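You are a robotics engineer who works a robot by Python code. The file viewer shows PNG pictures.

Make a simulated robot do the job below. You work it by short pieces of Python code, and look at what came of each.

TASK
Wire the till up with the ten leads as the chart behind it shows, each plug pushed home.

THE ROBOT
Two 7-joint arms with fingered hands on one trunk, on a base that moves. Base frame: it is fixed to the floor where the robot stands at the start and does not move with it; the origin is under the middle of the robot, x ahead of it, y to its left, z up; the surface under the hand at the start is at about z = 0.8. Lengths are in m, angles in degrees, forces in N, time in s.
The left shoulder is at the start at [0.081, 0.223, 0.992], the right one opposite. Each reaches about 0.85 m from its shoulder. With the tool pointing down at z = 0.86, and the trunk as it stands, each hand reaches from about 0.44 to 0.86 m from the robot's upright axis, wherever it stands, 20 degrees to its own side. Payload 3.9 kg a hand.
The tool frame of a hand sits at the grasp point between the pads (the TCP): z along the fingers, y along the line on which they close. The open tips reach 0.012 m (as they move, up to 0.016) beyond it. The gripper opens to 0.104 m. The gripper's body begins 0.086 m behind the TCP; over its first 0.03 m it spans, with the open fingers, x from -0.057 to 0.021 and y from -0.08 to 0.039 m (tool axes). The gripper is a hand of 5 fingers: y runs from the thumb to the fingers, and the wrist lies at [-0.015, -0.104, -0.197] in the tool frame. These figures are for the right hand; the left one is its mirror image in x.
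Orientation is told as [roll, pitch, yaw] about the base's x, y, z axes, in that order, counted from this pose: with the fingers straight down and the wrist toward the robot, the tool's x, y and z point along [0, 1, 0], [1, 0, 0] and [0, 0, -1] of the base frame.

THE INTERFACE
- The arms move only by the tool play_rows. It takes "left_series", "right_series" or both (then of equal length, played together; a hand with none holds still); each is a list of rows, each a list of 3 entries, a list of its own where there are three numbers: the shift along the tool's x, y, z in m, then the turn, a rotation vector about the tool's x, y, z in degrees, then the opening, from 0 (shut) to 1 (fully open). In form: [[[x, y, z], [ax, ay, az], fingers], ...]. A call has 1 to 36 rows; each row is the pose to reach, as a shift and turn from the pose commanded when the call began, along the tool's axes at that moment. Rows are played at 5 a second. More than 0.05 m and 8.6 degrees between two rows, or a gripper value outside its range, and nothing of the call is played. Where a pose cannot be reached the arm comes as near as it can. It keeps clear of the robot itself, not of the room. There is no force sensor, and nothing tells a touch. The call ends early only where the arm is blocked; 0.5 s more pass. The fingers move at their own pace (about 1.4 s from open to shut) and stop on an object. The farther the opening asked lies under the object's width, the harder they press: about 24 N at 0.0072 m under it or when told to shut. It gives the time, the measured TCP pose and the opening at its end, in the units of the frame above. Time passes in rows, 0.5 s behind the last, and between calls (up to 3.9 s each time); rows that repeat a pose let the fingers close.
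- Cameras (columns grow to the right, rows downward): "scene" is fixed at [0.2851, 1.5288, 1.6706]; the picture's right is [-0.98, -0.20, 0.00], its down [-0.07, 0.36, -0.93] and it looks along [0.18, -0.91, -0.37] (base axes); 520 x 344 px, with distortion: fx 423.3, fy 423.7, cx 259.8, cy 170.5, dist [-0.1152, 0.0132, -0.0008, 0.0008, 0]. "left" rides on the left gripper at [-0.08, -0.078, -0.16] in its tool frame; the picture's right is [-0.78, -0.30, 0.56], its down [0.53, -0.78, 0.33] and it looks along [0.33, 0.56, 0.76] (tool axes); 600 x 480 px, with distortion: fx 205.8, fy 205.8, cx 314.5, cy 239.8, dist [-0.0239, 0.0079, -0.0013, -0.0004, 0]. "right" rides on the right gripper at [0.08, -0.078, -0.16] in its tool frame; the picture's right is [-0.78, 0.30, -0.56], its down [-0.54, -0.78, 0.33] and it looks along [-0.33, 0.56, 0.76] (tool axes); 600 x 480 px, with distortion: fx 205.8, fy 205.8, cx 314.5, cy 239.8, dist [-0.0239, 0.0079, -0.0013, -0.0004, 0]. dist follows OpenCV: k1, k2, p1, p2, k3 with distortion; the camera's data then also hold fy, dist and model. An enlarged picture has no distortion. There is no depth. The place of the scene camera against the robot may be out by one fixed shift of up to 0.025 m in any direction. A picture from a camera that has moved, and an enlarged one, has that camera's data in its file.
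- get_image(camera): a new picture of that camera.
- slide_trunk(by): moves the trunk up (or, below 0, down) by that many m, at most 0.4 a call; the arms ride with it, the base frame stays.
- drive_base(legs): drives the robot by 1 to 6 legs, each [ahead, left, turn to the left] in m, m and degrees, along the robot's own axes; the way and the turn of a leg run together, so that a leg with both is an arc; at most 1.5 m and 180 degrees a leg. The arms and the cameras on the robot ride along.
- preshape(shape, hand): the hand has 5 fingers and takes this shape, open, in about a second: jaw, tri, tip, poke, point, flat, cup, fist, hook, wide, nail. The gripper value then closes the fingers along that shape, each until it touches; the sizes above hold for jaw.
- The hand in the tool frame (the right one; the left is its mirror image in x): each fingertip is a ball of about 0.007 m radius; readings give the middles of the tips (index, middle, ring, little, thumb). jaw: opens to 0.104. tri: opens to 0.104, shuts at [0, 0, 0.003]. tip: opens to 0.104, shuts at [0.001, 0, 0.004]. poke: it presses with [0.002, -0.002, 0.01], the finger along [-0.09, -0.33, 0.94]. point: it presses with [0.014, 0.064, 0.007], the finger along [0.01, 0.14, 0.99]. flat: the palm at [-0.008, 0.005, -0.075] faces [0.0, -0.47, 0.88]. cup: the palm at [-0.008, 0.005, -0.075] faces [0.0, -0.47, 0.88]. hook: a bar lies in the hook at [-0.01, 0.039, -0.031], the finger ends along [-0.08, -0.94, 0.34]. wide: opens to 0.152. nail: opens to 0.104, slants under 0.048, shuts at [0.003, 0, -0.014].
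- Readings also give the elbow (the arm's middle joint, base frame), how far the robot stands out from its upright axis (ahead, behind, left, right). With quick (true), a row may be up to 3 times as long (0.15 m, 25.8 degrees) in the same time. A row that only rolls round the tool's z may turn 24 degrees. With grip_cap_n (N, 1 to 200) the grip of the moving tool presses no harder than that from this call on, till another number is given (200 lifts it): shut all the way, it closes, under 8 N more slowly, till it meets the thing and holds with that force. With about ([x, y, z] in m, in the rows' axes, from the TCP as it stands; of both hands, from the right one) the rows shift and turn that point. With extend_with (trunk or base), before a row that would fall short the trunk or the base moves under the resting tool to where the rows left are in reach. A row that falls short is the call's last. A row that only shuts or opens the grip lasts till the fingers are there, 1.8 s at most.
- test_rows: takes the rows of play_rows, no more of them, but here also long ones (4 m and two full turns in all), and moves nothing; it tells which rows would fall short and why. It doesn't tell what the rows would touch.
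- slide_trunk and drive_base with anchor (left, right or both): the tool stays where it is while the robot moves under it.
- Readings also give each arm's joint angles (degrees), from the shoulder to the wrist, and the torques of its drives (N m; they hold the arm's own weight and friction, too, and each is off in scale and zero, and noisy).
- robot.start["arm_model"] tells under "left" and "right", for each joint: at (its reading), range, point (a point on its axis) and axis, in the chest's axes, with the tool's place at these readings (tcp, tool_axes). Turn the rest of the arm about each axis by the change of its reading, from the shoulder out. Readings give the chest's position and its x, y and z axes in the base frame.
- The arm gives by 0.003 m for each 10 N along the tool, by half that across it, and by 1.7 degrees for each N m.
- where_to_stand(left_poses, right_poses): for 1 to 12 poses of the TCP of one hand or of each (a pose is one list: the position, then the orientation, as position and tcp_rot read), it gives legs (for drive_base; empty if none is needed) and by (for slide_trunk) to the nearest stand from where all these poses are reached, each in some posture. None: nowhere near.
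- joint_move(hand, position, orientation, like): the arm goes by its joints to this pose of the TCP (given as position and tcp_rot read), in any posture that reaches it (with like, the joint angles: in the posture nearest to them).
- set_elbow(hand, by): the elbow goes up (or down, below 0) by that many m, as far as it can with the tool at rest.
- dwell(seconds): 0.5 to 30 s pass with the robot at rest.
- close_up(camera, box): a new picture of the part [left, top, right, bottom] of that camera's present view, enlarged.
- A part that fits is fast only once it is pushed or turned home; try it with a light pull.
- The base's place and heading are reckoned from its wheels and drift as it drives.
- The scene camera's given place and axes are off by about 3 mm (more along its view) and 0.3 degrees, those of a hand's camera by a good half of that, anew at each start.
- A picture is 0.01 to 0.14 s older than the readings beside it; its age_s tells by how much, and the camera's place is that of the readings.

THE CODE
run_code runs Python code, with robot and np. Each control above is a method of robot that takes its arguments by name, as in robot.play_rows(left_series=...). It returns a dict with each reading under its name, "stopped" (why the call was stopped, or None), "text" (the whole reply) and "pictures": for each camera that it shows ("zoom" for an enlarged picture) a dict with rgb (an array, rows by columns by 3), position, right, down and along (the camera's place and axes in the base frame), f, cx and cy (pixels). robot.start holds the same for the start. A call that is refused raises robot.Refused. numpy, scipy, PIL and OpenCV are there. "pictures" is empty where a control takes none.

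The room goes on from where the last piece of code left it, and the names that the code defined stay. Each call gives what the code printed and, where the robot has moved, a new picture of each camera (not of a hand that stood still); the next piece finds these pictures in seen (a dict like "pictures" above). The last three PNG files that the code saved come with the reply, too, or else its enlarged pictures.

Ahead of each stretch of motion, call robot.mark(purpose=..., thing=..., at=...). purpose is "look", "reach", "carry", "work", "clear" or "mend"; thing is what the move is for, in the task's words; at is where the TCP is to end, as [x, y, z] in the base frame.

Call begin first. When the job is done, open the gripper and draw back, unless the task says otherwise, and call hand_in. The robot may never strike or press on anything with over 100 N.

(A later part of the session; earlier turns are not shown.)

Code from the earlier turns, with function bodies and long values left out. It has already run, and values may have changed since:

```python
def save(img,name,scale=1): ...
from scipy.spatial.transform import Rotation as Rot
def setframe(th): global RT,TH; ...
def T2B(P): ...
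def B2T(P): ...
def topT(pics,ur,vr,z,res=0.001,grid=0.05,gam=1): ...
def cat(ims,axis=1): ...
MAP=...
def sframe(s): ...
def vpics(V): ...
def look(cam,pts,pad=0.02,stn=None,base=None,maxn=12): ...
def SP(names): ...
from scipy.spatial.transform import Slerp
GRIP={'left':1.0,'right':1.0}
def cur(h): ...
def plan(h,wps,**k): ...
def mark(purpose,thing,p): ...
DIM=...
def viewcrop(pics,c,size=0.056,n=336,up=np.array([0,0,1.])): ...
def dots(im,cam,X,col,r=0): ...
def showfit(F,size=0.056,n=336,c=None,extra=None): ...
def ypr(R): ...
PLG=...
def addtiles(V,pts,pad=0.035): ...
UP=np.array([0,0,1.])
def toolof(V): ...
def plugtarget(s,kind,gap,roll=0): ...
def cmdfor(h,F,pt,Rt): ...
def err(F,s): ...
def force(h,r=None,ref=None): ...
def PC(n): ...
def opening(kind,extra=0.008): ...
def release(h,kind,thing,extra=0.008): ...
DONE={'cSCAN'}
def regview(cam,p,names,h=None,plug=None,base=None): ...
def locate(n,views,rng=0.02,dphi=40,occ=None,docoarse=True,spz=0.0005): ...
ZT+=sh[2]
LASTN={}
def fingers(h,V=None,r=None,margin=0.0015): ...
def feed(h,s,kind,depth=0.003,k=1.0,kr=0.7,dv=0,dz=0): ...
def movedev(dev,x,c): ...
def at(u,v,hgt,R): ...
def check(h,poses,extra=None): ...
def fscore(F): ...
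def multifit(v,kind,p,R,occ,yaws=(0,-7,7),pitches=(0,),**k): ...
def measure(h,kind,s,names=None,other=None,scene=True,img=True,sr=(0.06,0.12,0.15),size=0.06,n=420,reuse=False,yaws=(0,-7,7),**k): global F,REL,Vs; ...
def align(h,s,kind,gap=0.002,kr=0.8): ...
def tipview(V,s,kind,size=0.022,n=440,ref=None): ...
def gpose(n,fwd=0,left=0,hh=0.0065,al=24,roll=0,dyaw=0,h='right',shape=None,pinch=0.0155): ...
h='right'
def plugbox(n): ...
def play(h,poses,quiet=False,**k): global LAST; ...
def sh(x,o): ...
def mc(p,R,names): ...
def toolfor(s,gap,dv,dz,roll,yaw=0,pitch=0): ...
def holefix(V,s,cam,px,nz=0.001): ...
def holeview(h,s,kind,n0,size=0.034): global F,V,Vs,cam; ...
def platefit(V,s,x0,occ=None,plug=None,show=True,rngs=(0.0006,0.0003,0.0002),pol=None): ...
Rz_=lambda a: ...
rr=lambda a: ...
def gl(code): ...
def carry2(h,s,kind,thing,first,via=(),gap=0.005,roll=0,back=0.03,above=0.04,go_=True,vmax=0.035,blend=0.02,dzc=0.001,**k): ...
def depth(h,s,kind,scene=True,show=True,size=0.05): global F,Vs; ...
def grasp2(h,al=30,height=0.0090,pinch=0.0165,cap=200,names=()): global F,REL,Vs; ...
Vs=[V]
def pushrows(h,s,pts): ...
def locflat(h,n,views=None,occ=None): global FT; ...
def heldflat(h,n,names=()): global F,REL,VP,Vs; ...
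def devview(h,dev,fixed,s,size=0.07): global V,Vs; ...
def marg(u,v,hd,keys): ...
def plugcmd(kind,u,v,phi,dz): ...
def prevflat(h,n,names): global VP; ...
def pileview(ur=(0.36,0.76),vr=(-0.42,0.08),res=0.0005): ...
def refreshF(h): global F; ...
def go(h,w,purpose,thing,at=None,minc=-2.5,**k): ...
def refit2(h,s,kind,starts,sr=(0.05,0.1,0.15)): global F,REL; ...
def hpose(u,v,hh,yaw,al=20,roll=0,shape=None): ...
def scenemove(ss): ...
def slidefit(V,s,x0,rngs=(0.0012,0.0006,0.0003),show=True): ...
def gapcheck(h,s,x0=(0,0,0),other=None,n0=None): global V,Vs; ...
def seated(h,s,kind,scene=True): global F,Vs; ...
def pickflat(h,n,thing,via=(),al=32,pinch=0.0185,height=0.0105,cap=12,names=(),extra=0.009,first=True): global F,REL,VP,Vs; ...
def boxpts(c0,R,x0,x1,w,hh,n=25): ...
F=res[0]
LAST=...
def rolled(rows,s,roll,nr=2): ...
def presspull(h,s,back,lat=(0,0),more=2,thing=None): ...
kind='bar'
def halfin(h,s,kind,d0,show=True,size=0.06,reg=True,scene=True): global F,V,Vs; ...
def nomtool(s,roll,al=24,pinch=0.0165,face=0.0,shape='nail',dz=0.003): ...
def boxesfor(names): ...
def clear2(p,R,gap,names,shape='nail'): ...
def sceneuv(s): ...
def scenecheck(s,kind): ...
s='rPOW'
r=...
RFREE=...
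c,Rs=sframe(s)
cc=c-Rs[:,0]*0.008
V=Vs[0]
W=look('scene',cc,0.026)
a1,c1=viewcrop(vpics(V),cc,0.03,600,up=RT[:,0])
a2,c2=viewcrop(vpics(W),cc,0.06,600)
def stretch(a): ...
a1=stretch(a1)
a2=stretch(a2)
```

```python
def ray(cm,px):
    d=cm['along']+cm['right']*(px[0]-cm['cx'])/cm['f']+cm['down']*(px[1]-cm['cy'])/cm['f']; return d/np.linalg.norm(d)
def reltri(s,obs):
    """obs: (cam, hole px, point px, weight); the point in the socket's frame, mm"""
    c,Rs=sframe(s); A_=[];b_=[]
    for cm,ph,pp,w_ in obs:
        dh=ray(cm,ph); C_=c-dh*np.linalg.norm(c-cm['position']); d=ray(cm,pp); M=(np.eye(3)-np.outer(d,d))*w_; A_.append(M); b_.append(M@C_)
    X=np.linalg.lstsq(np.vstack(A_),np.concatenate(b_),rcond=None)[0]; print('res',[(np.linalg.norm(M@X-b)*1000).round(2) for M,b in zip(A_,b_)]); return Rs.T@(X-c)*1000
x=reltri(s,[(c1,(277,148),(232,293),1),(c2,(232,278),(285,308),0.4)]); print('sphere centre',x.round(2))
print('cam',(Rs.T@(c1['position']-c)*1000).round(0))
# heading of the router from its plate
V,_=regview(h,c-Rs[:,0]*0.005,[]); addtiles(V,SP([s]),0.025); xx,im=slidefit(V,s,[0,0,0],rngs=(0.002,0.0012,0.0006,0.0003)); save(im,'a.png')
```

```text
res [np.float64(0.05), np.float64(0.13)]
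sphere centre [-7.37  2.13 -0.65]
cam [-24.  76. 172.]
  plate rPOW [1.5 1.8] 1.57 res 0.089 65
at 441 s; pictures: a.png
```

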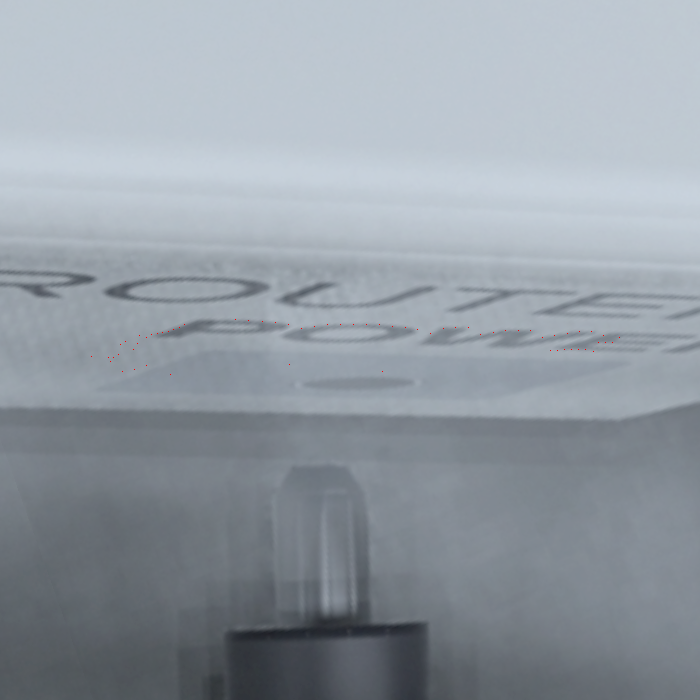

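```python
c,Rs=sframe(s); tip=c+Rs@np.array([-4.67,2.13,-0.65])*1e-3; F={**F,'p':tip-F['R'][:,0]*DIM[kind][3]}
movedev('router',[0,0,np.radians(2.0)],np.array(MAP['rPOW'][:3])); err(F,s)
rows=feed(h,s,kind,depth=0.006)
mark('work','push the black plug home in router POWER',rows[-1][0]+sframe(s)[1][:,0]*0.008)
play(h,rows); f_=force(h,LAST,RFREE)[0]; print(f_)
```

```text
vs rPOW tip [-4.59  2.29 -0.65] face -14.1 ypr [ 1.3 -1.8  1.9] sd [0.07 0.14 0.34] [0.6 0.7 0.4] [(154, 0.07), (18, 0.27)]
right t 442.3 at [847.3  26.3 811.5] err [-0.4 -0.4 -0.2] [-0.1 -0.1  0.1] gap 5.5 idx [  3.8   9.7 -12.9] th [  3.1 -11.7 -15.3] q [88, 56, -105, 76, -127, 86, -26] 
   F [-1.5  2.4  2.9]
[ 2.9  0.7 -0.6]
at 442 s; pictures: scene, right
```

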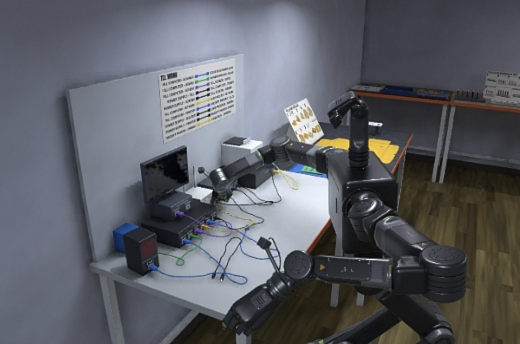

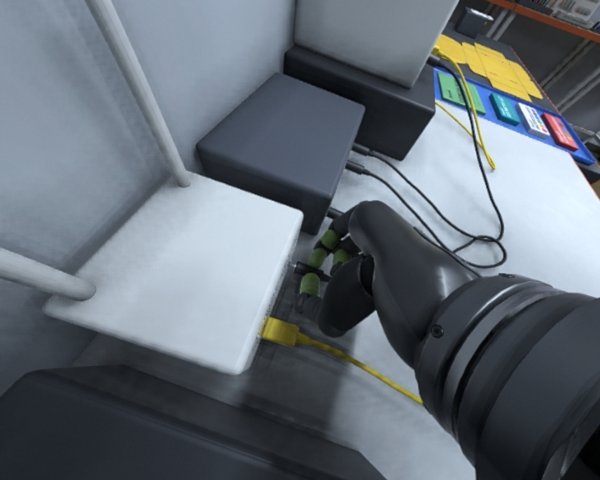

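```python
def peek(h,s,size=0.04,off=0.010,scene=True,n=560):
    global V,c1,c2
    c,Rs=sframe(s); cc=c-Rs[:,0]*off; V,_=regview(h,np.array([cc,c,c-Rs[:,0]*0.025]),[])
    a1,c1=viewcrop(vpics(V),cc,size,n,up=Rs[:,0]); a1=stretch(a1); dots(a1,c1,SP([s]),(0,255,255),1); out=[a1]
    if scene:
        W=look('scene',cc,0.026); a2,c2=viewcrop(vpics(W),cc,0.07,n); a2=stretch(a2); dots(a2,c2,SP([s]),(0,255,255),1); out.append(a2)
    save(cat(out),'a.png')
peek(h,s)
```

```text
at 442 s; pictures: a.png
```

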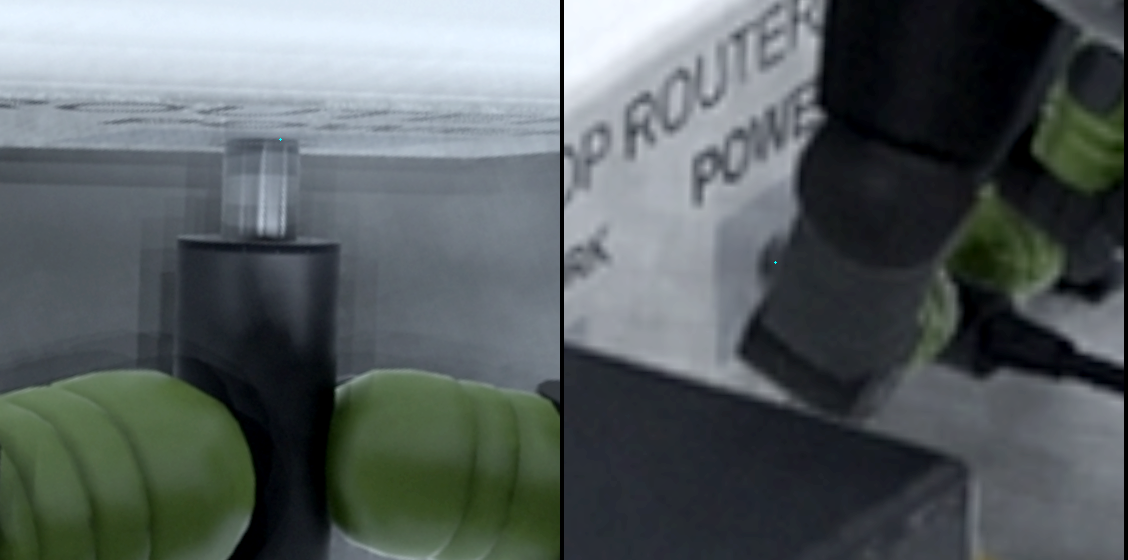

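```python
play(h,pushrows(h,s,[[0.7,0.1,1.0],[2.0,0.2,2.0]])); print(force(h,LAST,RFREE)[0])
play(h,pushrows(h,s,[[0.7,0.1,0],[2.7,0.5,0],[5,1.0,0],[7,1.5,0],[8.5,1.9,0]]),grip_cap_n=200); print(force(h,LAST,RFREE)[0])
```

```text
right t 443.1 at [848.5  25.9 814. ] err [-1.2 -1.   0.3] [-0.   0.2  0. ] gap 5.2 idx [  3.8   9.7 -12.9] th [  3.1 -11.7 -15.3] q [88, 56, -105, 75, -127, 86, -27] 
   F [1.2 2.4 3.6]
[5.6 0.7 0.1]
right t 444.4 at [853.8  30.1 815. ] err [-4.4  1.   1.3] [-0.2  0.1  0.2] gap 4.2 idx [  3.8   9.7 -12.9] th [  1.2 -12.  -15.6] q [88, 55, -105, 73, -126, 85, -28] 
   F [7.5 1.3 3.3]
[11.8 -0.4 -0.1]
at 444 s; pictures: scene, right
```

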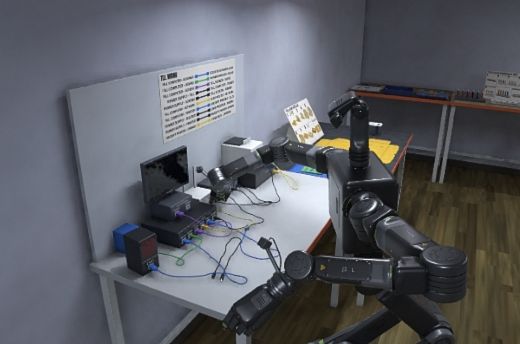

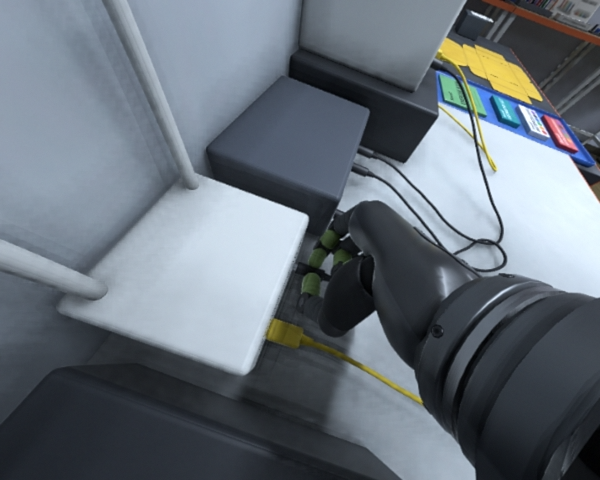

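```python
peek(h,s,size=0.05,off=0.010)
```

```text
at 444 s; pictures: a.png
```

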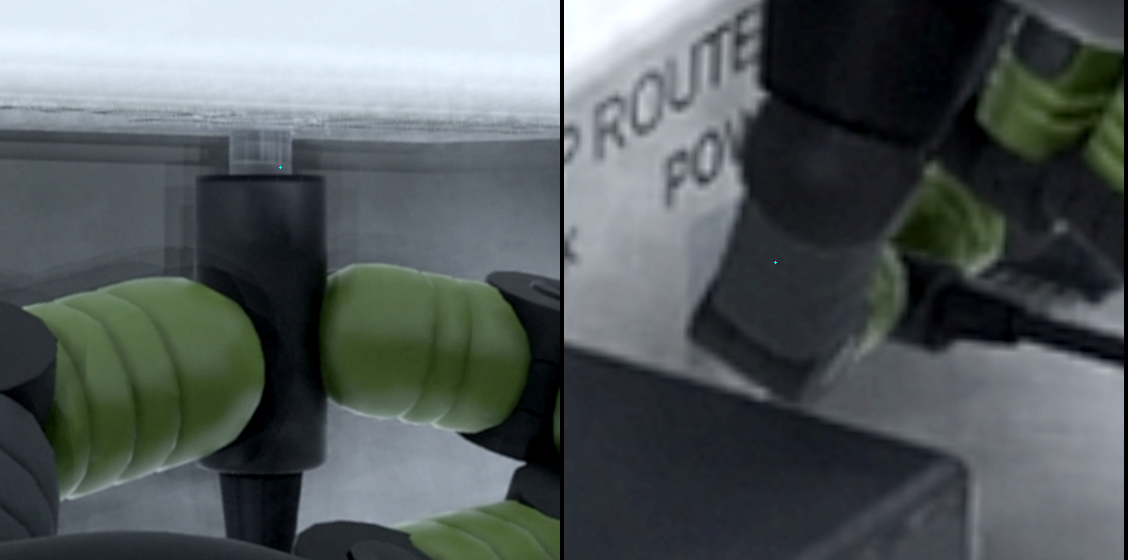

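```python
play(h,pushrows(h,s,[[1.5,0.4,0],[3.5,0.8,0],[5.5,1.1,0],[7,1.3,0]])); print(force(h,LAST,RFREE)[0])
```

```text
right t 445.5 at [858.4  30.7 813.7] err [-6.7  0.  -0. ] [-0.2  0.1  0. ] gap 4.1 idx [  3.8   9.7 -12.9] th [  1.  -10.9 -16. ] q [88, 54, -105, 71, -126, 85, -28] 
   F [11.5  0.2  4. ]
[15.8 -1.5  0.6]
at 446 s; pictures: scene, right
```

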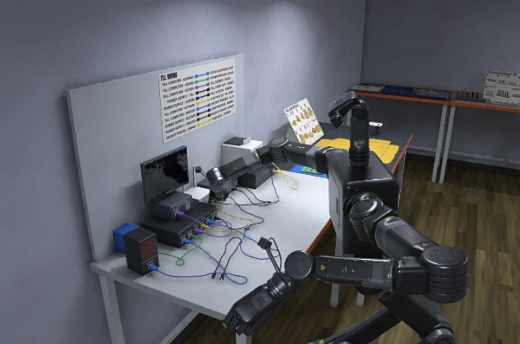

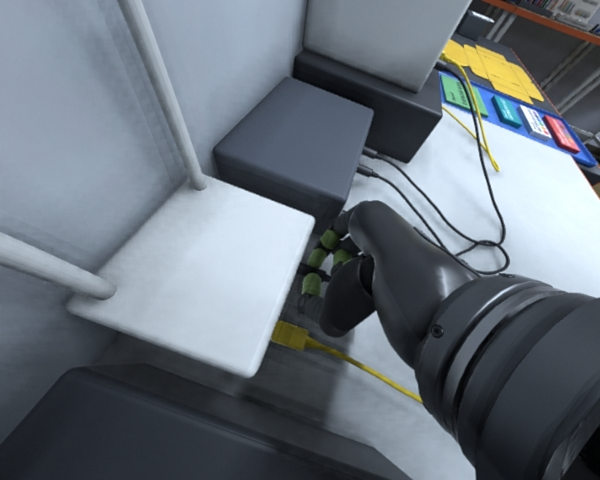

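```python
peek(h,s,size=0.05,off=0.010)
```

```text
at 446 s; pictures: a.png
```

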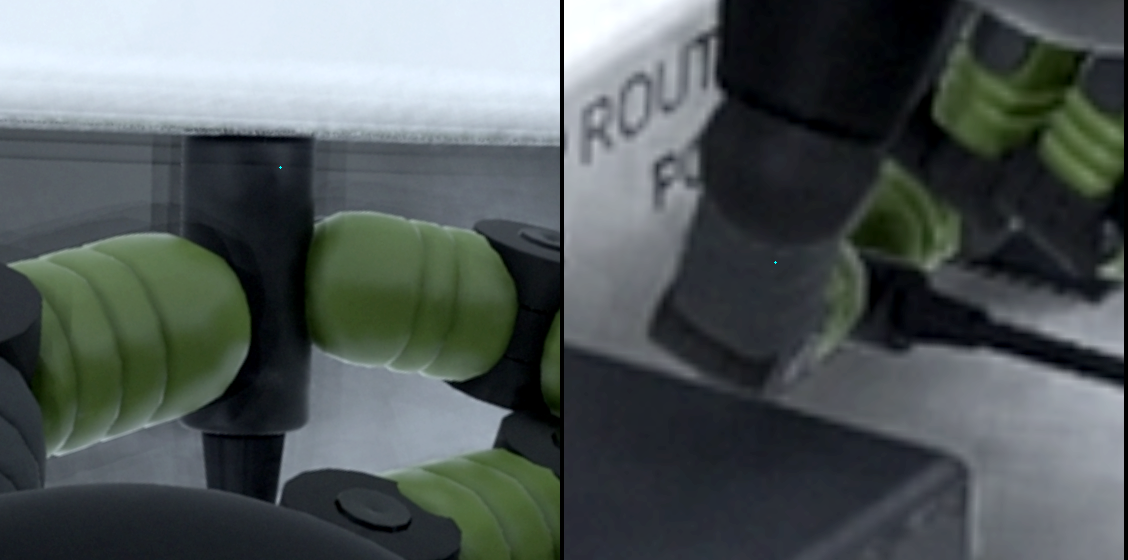

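```python
play(h,pushrows(h,s,[[1.5,0.3,0],[3,0.6,0],[4,0.8,0]])); print(force(h,LAST,RFREE)[0])
```

```text
right t 446.6 at [861.9  31.  814.2] err [-7.1 -0.6  0.5] [-0.1 -0.   0.2] gap 4.2 idx [  3.5   9.3 -13.3] th [ -0.4 -10.8 -15.7] q [88, 54, -105, 70, -126, 84, -29] 
   F [13.3 -0.2  3.9]
[17.5 -1.9  0.6]
at 447 s; pictures: scene
```

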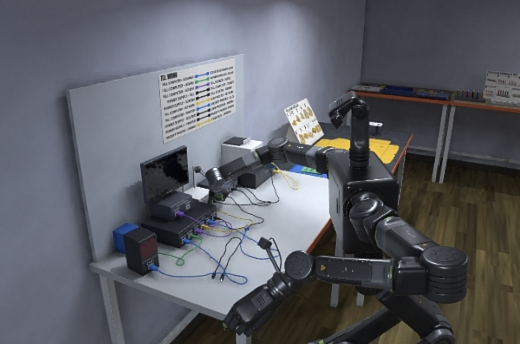

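```python
peek(h,s,size=0.05,off=0.010)
```

```text
at 447 s; pictures: a.png
```

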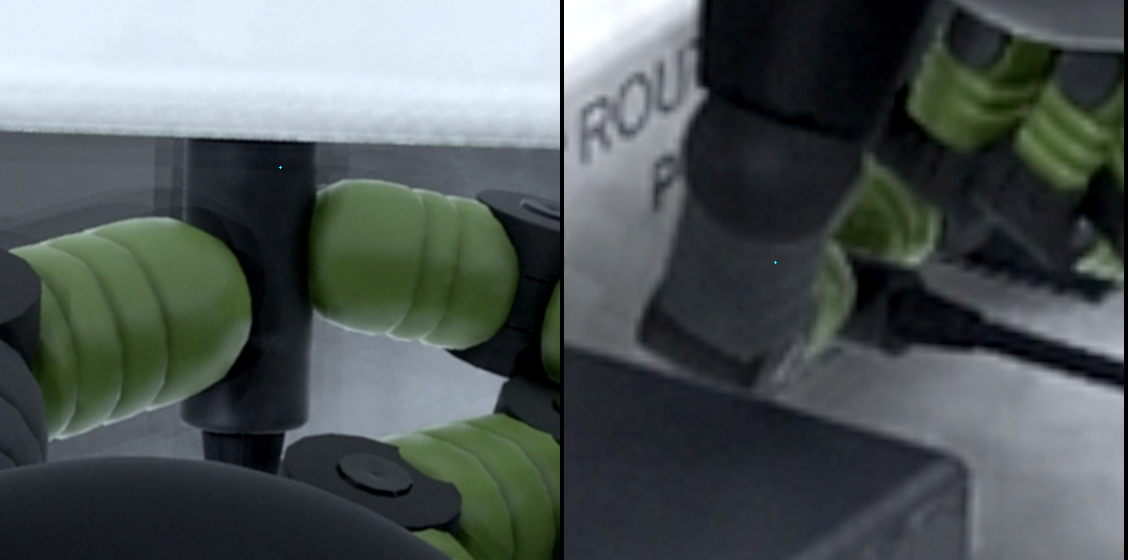

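```python
presspull(h,s,12.0,(-2.0,0.0),0,'router POWER')
```

```text
right t 447.6 at [859.   29.5 814.5] err [1.9 0.3 0.8] [-0.1 -0.   0.3] gap 3.7 idx [  3.5   9.3 -13.3] th [  1.4 -12.2 -15.1] q [88, 55, -105, 72, -127, 85, -28] 
   F [-5.4 -0.3  3.5]
[-1.1 -2.   0.1]
at 448 s; pictures: scene, right
```

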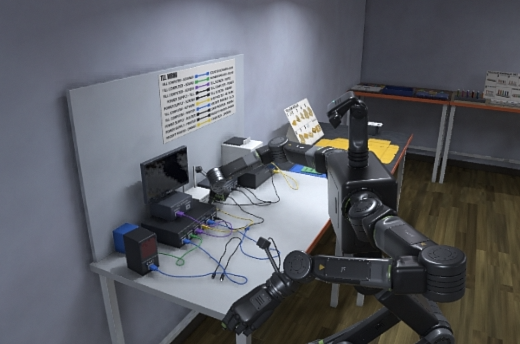

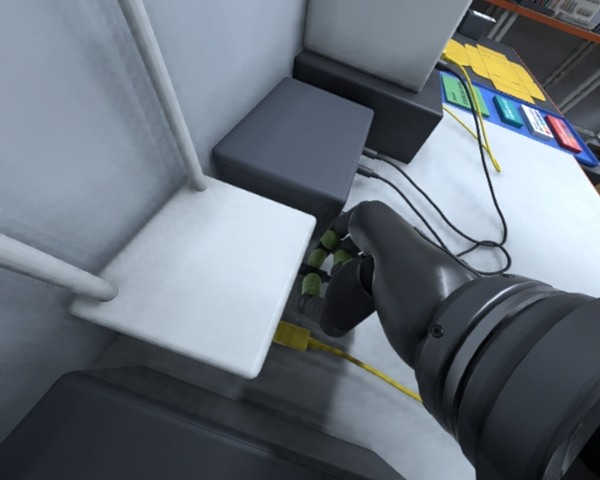

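```python
peek(h,s,size=0.04,off=0.008)
W,im=pileview((0.34,0.86),(0.04,0.64),0.0005); save(im,'b.png')
```

```text
at 448 s; pictures: a.png, b.png
```

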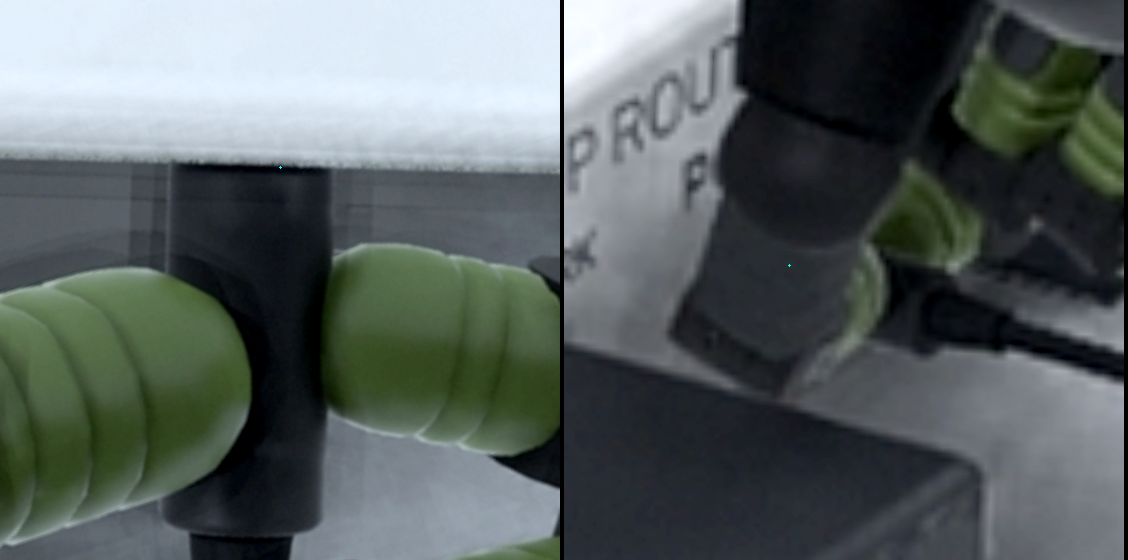

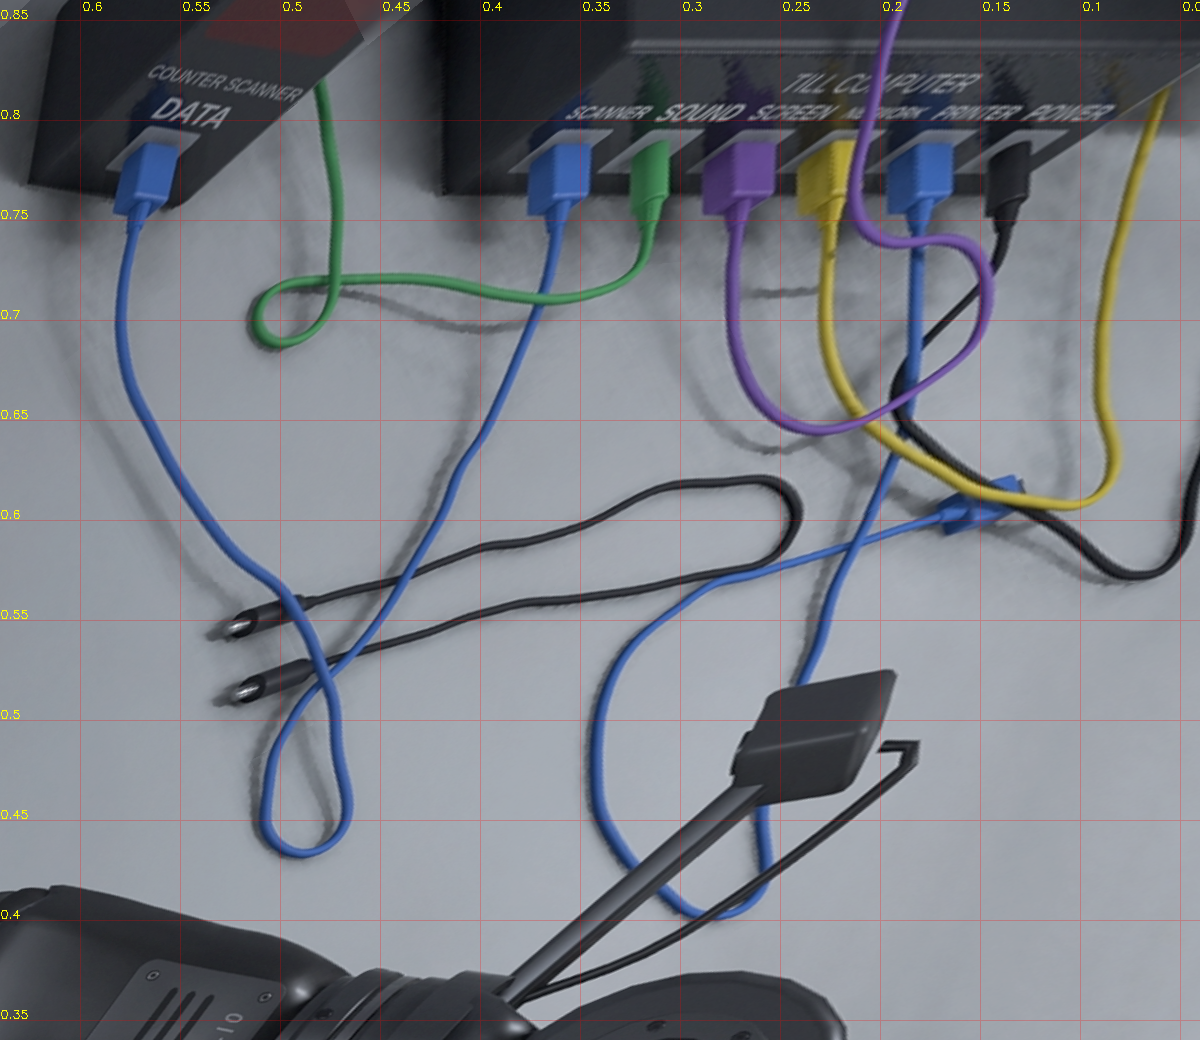

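```python
pl=robot.get_image(camera='left')['pictures']['left']
VL_=look('left',T2B([[0.53,0.50,0.805],[0.46,0.49,0.805],[0.58,0.44,0.805],[0.6,0.16,0.805],[0.6,0.25,0.805]]),0.05,base=pl)
print(B2T(vpics(VL_)[0]['position']), len(VL_['pics']))
W=look('scene',T2B([[0.52,0.49,0.805]]),0.08)
a,_=viewcrop(vpics(VL_),T2B([0.52,0.49,0.805]),0.2,600); b,_=viewcrop(vpics(W),T2B([0.52,0.49,0.805]),0.2,600)
save(cat([a,b]),'a.png'); save(pl['rgb'],'b.png')
```

```text
[0.24344493 0.77157905 1.14100167] 1
at 448 s; pictures: a.png, b.png
```

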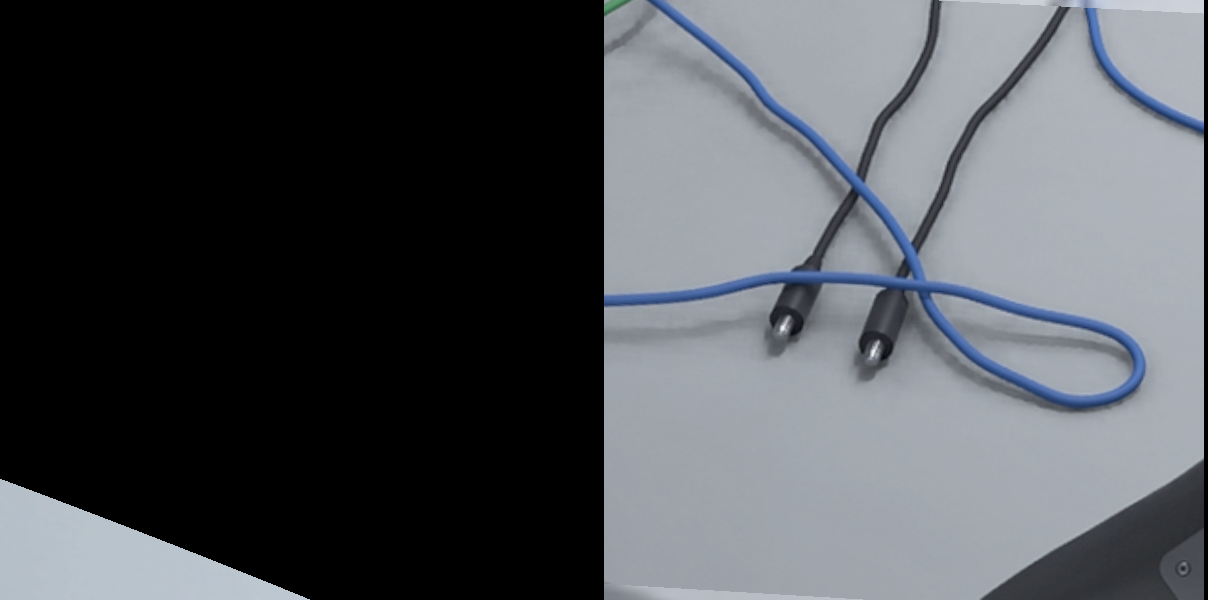

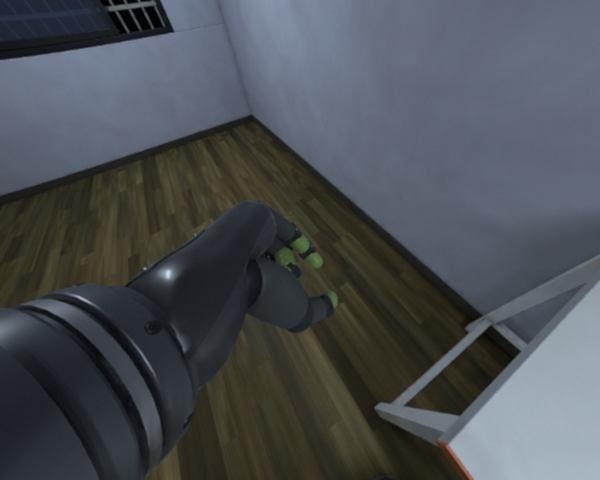

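```python
n='B1a'; PLG[n]=('usb',0.605,0.155,-72)
release(h,'bar','plug in router POWER',0.005); DONE.add('rPOW'); movedev('router',[0.005,0.0005,0],np.array(MAP['rPOW'][:3]))
cp,cR=cur(h); g=opening('usb',0.009)
w=[(cp-cR[:,2]*0.014+UP*0.018-RT[:,0]*0.004,cR,GRIP[h]),hpose(0.78,0.035,0.11,-10,26,0,'nail')+(g,),hpose(0.66,0.10,0.125,-45,28,0,'tip')+(g,),hpose(0.595,0.19,0.095,-72,30,0,'tip')+(g,)]
r=go(h,w,'reach','blue lead for printer DATA',at=gpose(n,shape='tip')[0],blend=0.03)
if r is True: LAST=robot.preshape(shape='tip',hand=h); GRIP[h]=1.0
```

```text
right t 449.2 at [856.4  29.3 813.7] err [-0.8  0.1 -0. ] [-0.1 -0.1  0.1] gap 18.4 idx [  3.5  17.3 -13.9] th [  1.7 -16.3 -14.6] q [88, 55, -105, 72, -127, 85, -28] 
   F [-2.6 -0.9  3.6]
15 rows; min clear ((23.9, 'mon', 'cam'), 2) end (104.2, 'table', 'index') | every row is in reach
right t 453.3 at [594.  192.  898.1] err [-0.4  0.1  0.7] [-0.3  0.1 -0.1] gap 26.4 idx [  2.9  21.2 -13.2] th [  2.6 -21.  -15.4] q [107, 33, -122, 88, -58, 109, 68] 
   F [-0.1  0.5  0.3]
at 454 s; pictures: scene, right
```

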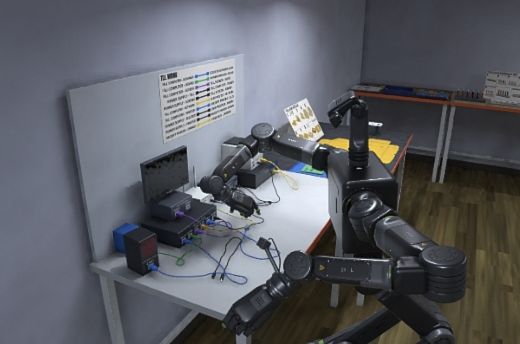

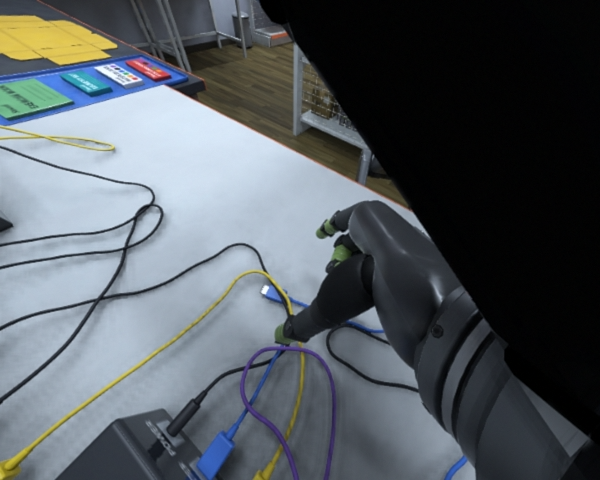

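```python
LASTN.pop(h,None); VP,_=regview(h,T2B([[0.605,0.155,0.805],[0.59,0.21,0.805],[0.62,0.11,0.805],[0.65,0.18,0.81],[0.56,0.16,0.805]]),[])
addtiles(VP,T2B([[0.605,0.155,0.805],[0.59,0.21,0.805],[0.62,0.11,0.805],[0.65,0.18,0.81],[0.56,0.16,0.805]]),0.04)
print(B2T(vpics(VP)[0]['position']))
a=topT(vpics(VP),(0.52,0.70),(0.06,0.28),ZT+0.006,res=0.00025,grid=0.02,gam=0.8); save(a,'a.png')
o=sceneuv('rPOW'); c,Rs=sframe('rPOW'); W=look('scene',c-Rs[:,0]*0.015,0.04); b,_=viewcrop(vpics(W),c-Rs[:,0]*0.01,0.08,500); save(b,'b.png')
```

```text
[0.66865952 0.22925261 1.07998403]
rPOW not seen
at 454 s; pictures: a.png, b.png
```

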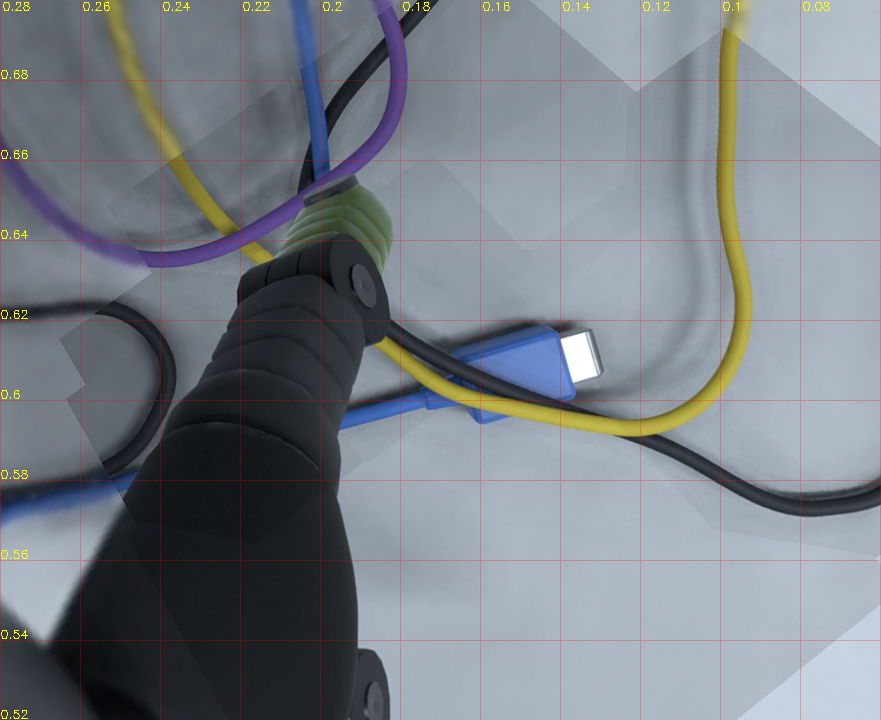

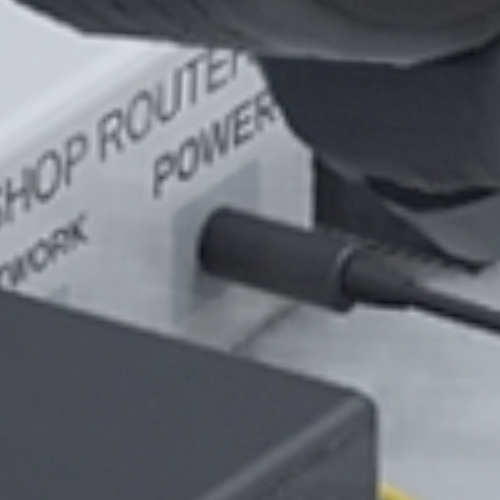

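```python
PLG[n]=('usb',0.6075,0.1535,-72)
FT=locate(n,[vpics(VP)],occ=fingers(h,VP),docoarse=False,spz=0.0005); a=showfit(FT,0.07,500)
b=locflat(h,n); save(cat([a,b]) if a.shape[0]==b.shape[0] else a,'a.png'); save(b,'b.png'); print(PLG[n])
```

```text
B1a score 1.00 centre [607.  152.5 805.8] ypr [-75.8   7.8  -0.7] [(219, 0.08)]
usb [610.3 139.6 804.4] ypr [-73.7  -0.    0.2] sd [0.08 0.08 0.27] [0.2 0.2 0.2] [(222, 0.06)] [25.7 17.5 10.9  9.  12.   4.5]
('usb', np.float64(0.6066886718149369), np.float64(0.15192055009591204), np.float64(-73.67876763313186))
at 454 s; pictures: a.png, b.png
```

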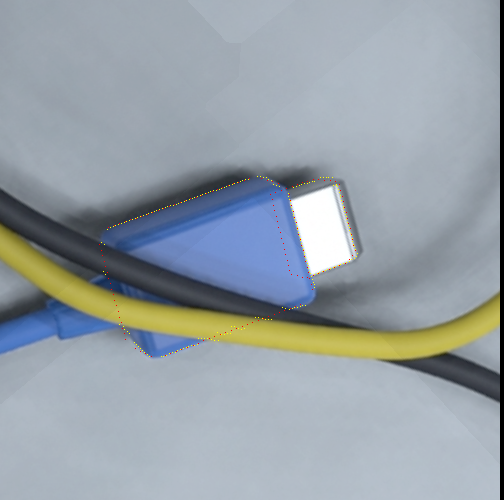

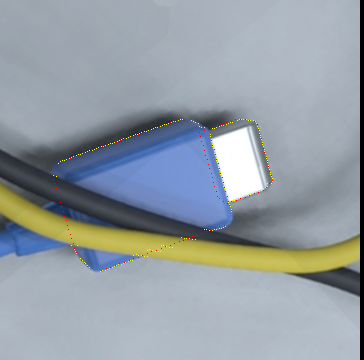

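```python
g=opening('usb',0.009); kw=dict(al=30,pinch=0.0190)
w=[gpose(n,-0.044,-0.006,0.050,**kw)+(g,),gpose(n,-0.042,-0.007,0.022,**kw)+(g,),gpose(n,-0.032,-0.007,0.013,**kw)+(g,),gpose(n,-0.018,-0.002,0.0110,**kw)+(g,),gpose(n,-0.010,0,0.0105,**kw)+(g,),gpose(n,0,0,0.0105,**kw)+(g,)]
rows=plan(h,w,blend=0.006,vmax=0.010,acc=2); t=check(h,rows)
print([round(x[2],2) for x in rows][:8], [round(float(B2T(x[0])[2]),3) for x in rows])
if 'every row' in t['text']:
    rows=[(p_,R_,g) for p_,R_,_ in rows]; mark('reach','blue lead for printer DATA',rows[-1][0]); play(h,rows)
```

```text
14 rows; min clear ((3.4, 'table', 'thumb'), 11) end (3.4, 'table', 'thumb') | every row is in reach
[0.94, 0.81, 0.65, 0.49, 0.33, 0.26, 0.25, 0.25] [0.894, 0.886, 0.876, 0.867, 0.857, 0.847, 0.837, 0.827, 0.819, 0.815, 0.814, 0.813, 0.813, 0.813]
right t 457.4 at [605.8 161.1 813.1] err [1.4 1.4 0.2] [-0.4  0.2 -0. ] gap 27.8 idx [-0.3 20.7  3.9] th [ -0.5 -21.8   2.4] q [98, 34, -124, 83, -65, 102, 64] 
   F [0.2 0.5 0.9]
at 457 s; pictures: scene, right
```

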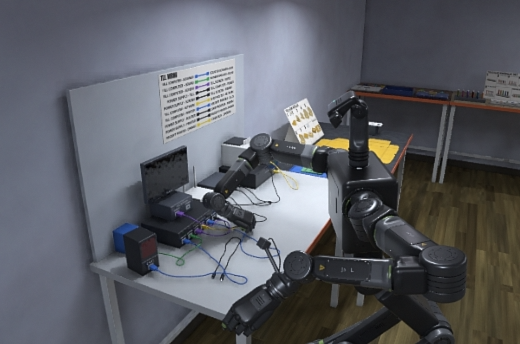

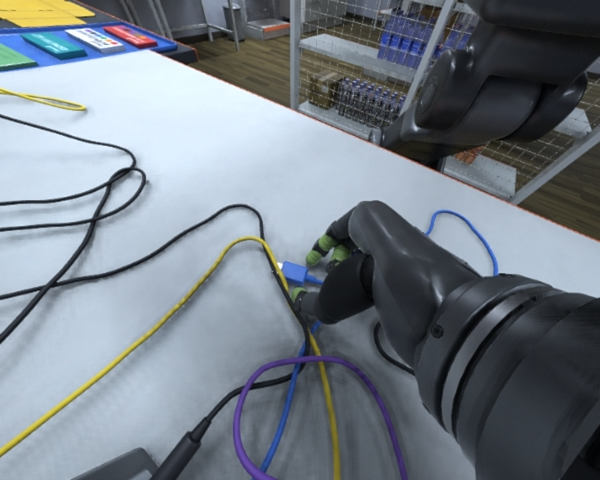

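```python
a=prevflat(h,n,[]); b,_=viewcrop(vpics(VP),PC(n),0.10,640,up=RT[:,0]); save(b,'b.png'); save(a,'a.png')
```

```text
[] [0. 0. 0.]
usb [612.3 135.8 804.2] ypr [-72.6   0.   -0. ] sd [0.12 0.1  0.26] [0.2 0.2 0.2] [(167, 0.06)] [25.7 17.5 10.9  9.  12.   4.5]
[[-24.7, -20.8, 3.7], [-24.7, 21.7, 4.8]]
at 457 s; pictures: b.png, a.png
```

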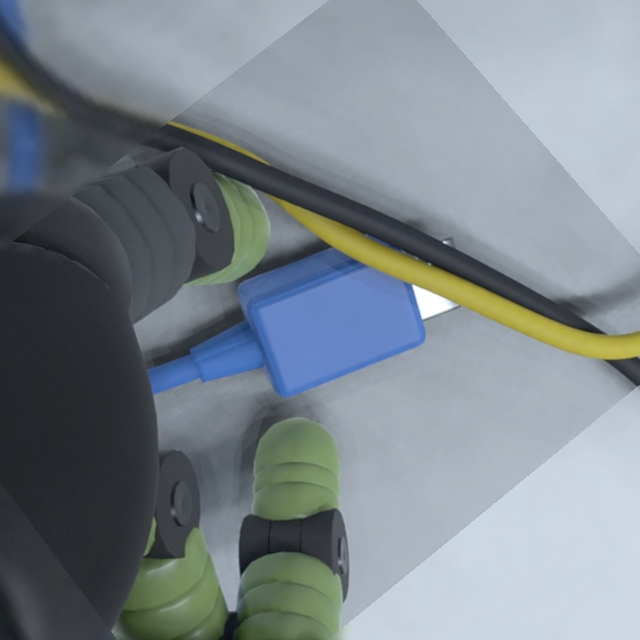

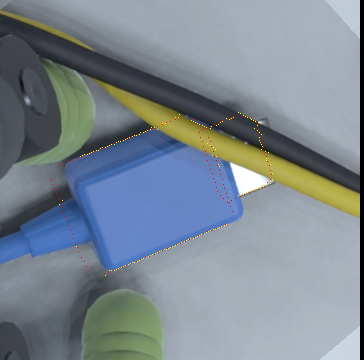

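```python
cp,cR=cur(h); d_=FT['R'][:,0]; l_=FT['R'][:,1]
rows=[(cp+d_*x*1e-3-l_*0.0004*x/8,cR,g) for x in(3,6.5,8)]; rows.append((rows[-1][0],cR,0))
play(h,rows,grip_cap_n=12)
```

```text
right t 459.4 at [608.2 153.4 813. ] err [1.8 1.4 0.1] [-0.5  0.2 -0. ] gap 12.1 idx [ 0.6 13.7  4.2] th [ -0.2 -13.8   3.3] q [98, 35, -125, 84, -66, 102, 63] 
   F [0.  0.5 0.8]
at 459 s; pictures: scene, right
```

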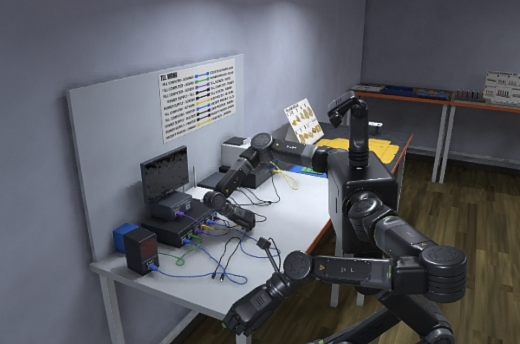

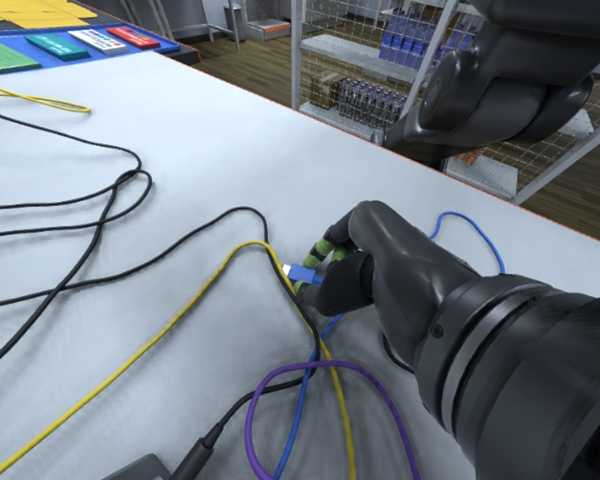

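```python
k_,u_,v_,ph_=PLG[n]; PLG[n]=(k_,u_+0.0025*np.cos(np.radians(ph_)),v_+0.0025*np.sin(np.radians(ph_)),ph_)
a=heldflat(h,n,[]); b,_=viewcrop(vpics(VP),PC(n),0.10,640,up=RT[:,0]); save(b,'b.png'); save(a,'a.png')
tp,tR=toolof(VP); ft=np.array(LAST[h+'_fingertips']); print([(F['R'].T@(tp+tR@f_-F['p'])*1000).round(1).tolist() for f_ in ft[[0,4]]])
```

```text
usb [611.8 135.1 803.9] ypr [-71.   -0.1   0. ] sd [0.13 0.06 0.27] [0.2 0.2 0.3] [(141, 0.09)] [25.7 17.5 10.9  9.  12.   4.5]
  in hand [13.2 -0.1 16.8]
[[-17.9, -12.9, 4.7], [-17.7, 14.6, 4.9]]
at 459 s; pictures: b.png, a.png
```

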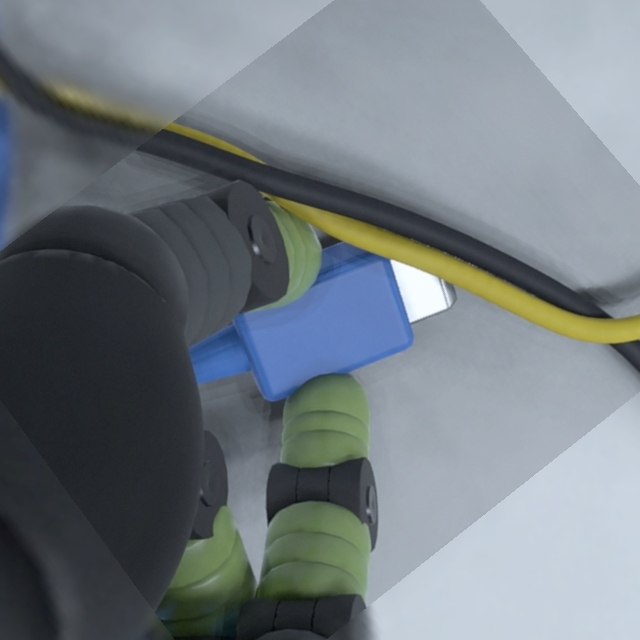

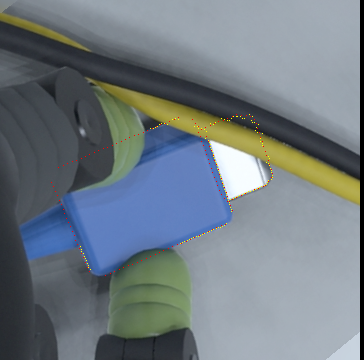

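```python
s='prDATA';kind='usb'
pt,Rp=plugtarget(s,kind,0.005,0); tp_,tR_=cmdfor(h,F,pt,Rp); cp,cR=cur(h)
Rh=RT@Rot.from_euler('z',ypr(F['R'])[0],degrees=True).as_matrix(); sl=Slerp([0,1],Rot.from_matrix([cR,tR_]))
w=[(cp+Rh@np.array([-0.020,-0.020,0.003]),cR),(cp+Rh@np.array([-0.024,-0.032,0.035]),cR),(T2B([0.555,0.08,0.89]),sl(0.1).as_matrix()),(T2B([0.60,-0.08,0.925]),sl(0.35).as_matrix()),(T2B([0.675,-0.205,0.93]),sl(0.7).as_matrix())]
r=go(h,w,'carry','blue lead to printer DATA',at=tp_,blend=0.016,vmax=0.03,grip_cap_n=14); print(r is True)
```

```text
20 rows; min clear ((20.9, 'table', 'thumb'), 2) end (82.2, 'cash', 'thumb') | right hand would fall short: row 12, 13, 14, 15, 16, 17, 18, 19, 20 (row 12: joint 3, 6 at its end (1 is at the shoulder); short by 0.015 m and 2.0 degrees; another posture of the arm reaches the last pose; with extend_with the robot looks for a place from which the rows are in reach)
NOT PLAYED 4.1
False
at 459 s; pictures: scene
```

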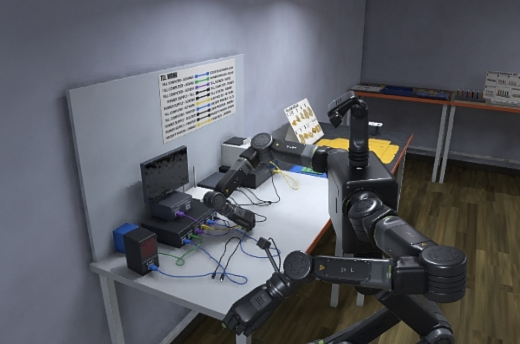

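```python
W,im=pileview((0.36,0.86),(-0.32,0.42),0.0006); save(im,'b.png')
W=look('scene',T2B([[0.62,0.17,0.82],[0.6,0.0,0.86]]),0.09); a,_=viewcrop(vpics(W),T2B([0.62,0.12,0.83]),0.32,800); save(a,'a.png')
```

```text
at 459 s; pictures: b.png, a.png
```

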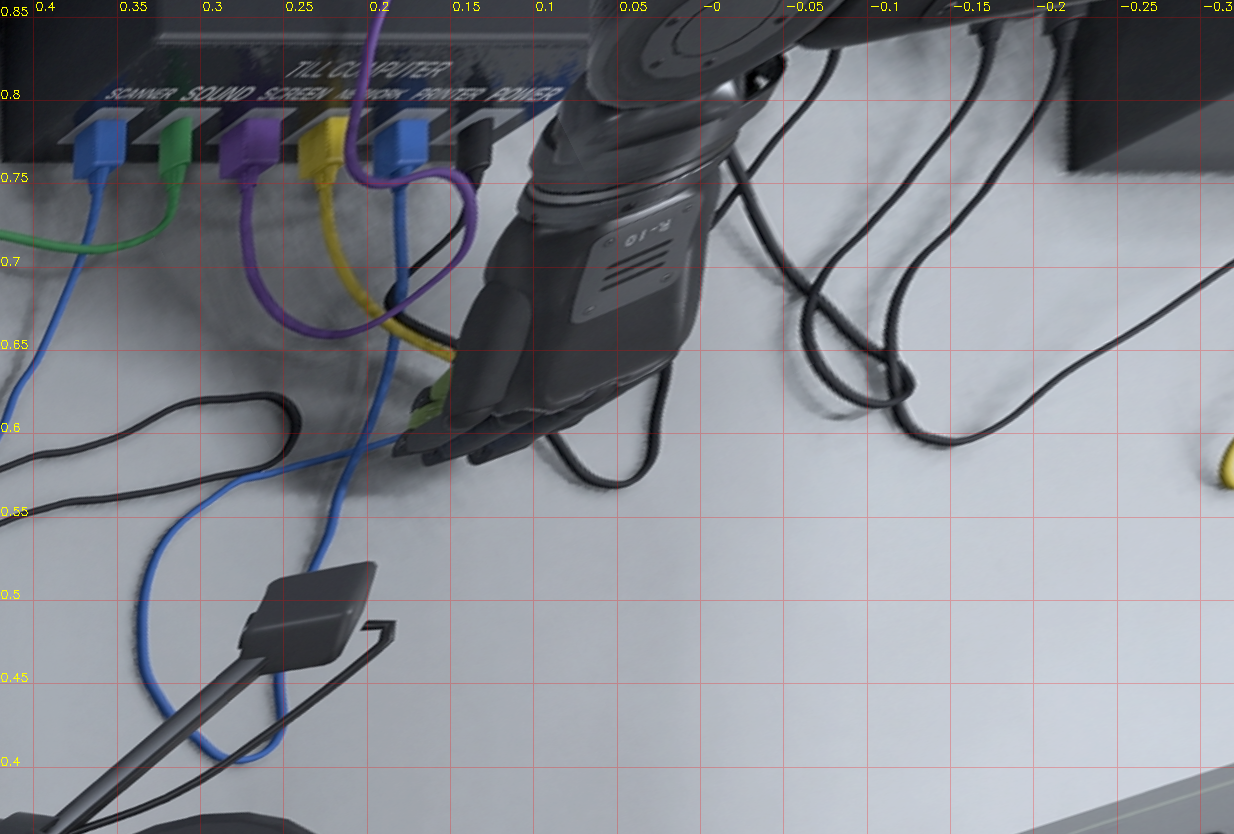

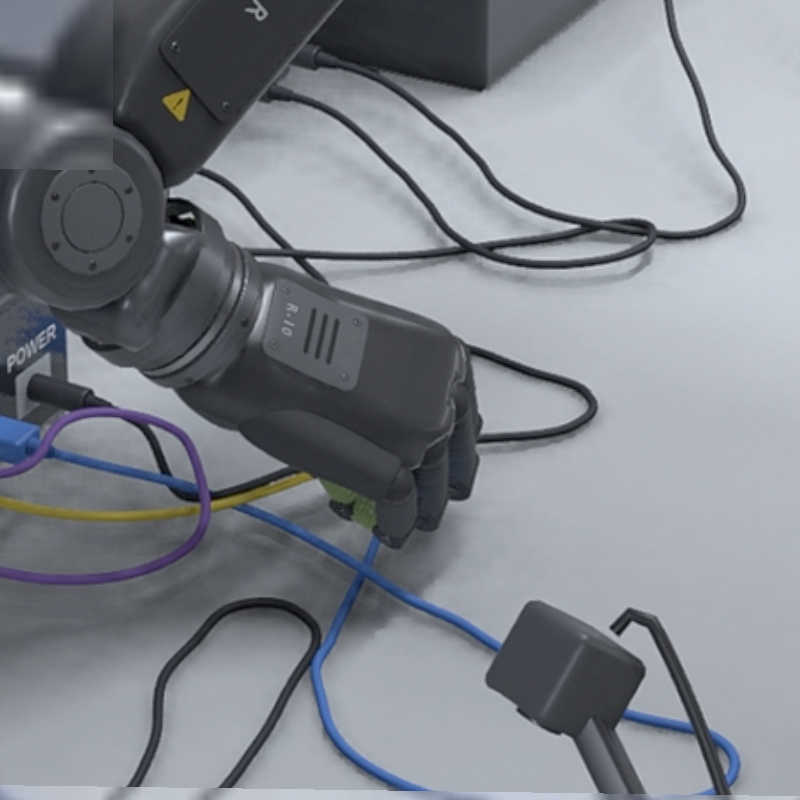

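```python
for fr in((0.4,0.7,0.85),(0.55,0.85,0.95)):
    w=[(cp+Rh@np.array([-0.020,-0.020,0.003]),cR),(cp+Rh@np.array([-0.024,-0.032,0.035]),sl(0.05).as_matrix()),(T2B([0.56,0.08,0.885]),sl(fr[0]).as_matrix()),(T2B([0.605,-0.08,0.915]),sl(fr[1]).as_matrix()),(T2B([0.675,-0.205,0.93]),sl(fr[2]).as_matrix())]
    r=go(h,w,'carry','blue lead to printer DATA',at=tp_,blend=0.016,vmax=0.03,grip_cap_n=14)
    if r is True: break
```

```text
20 rows; min clear ((20.6, 'table', 'thumb'), 2) end (84.3, 'cash', 'thumb') | right hand would fall short: row 12, 13, 14, 15, 16, 17, 18, 19, 20 (row 12: joint 3, 6 at its end (1 is at the shoulder); short by 0.027 m and 3.0 degrees; another posture of the arm reaches the last pose; with extend_with the robot looks for a place from which the rows are in reach)
NOT PLAYED 4.1
21 rows; min clear ((21.4, 'table', 'thumb'), 2) end (83.3, 'cash', 'index') | right hand would fall short: row 12, 13, 14, 15, 16, 17, 18, 19, 20, 21 (row 12: joint 3, 6 at its end (1 is at the shoulder); short by 0.005 m and 0.0 degrees; another posture of the arm reaches the last pose; with extend_with the robot looks for a place from which the rows are in reach)
NOT PLAYED 4.1
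at 459 s; pictures: scene
```

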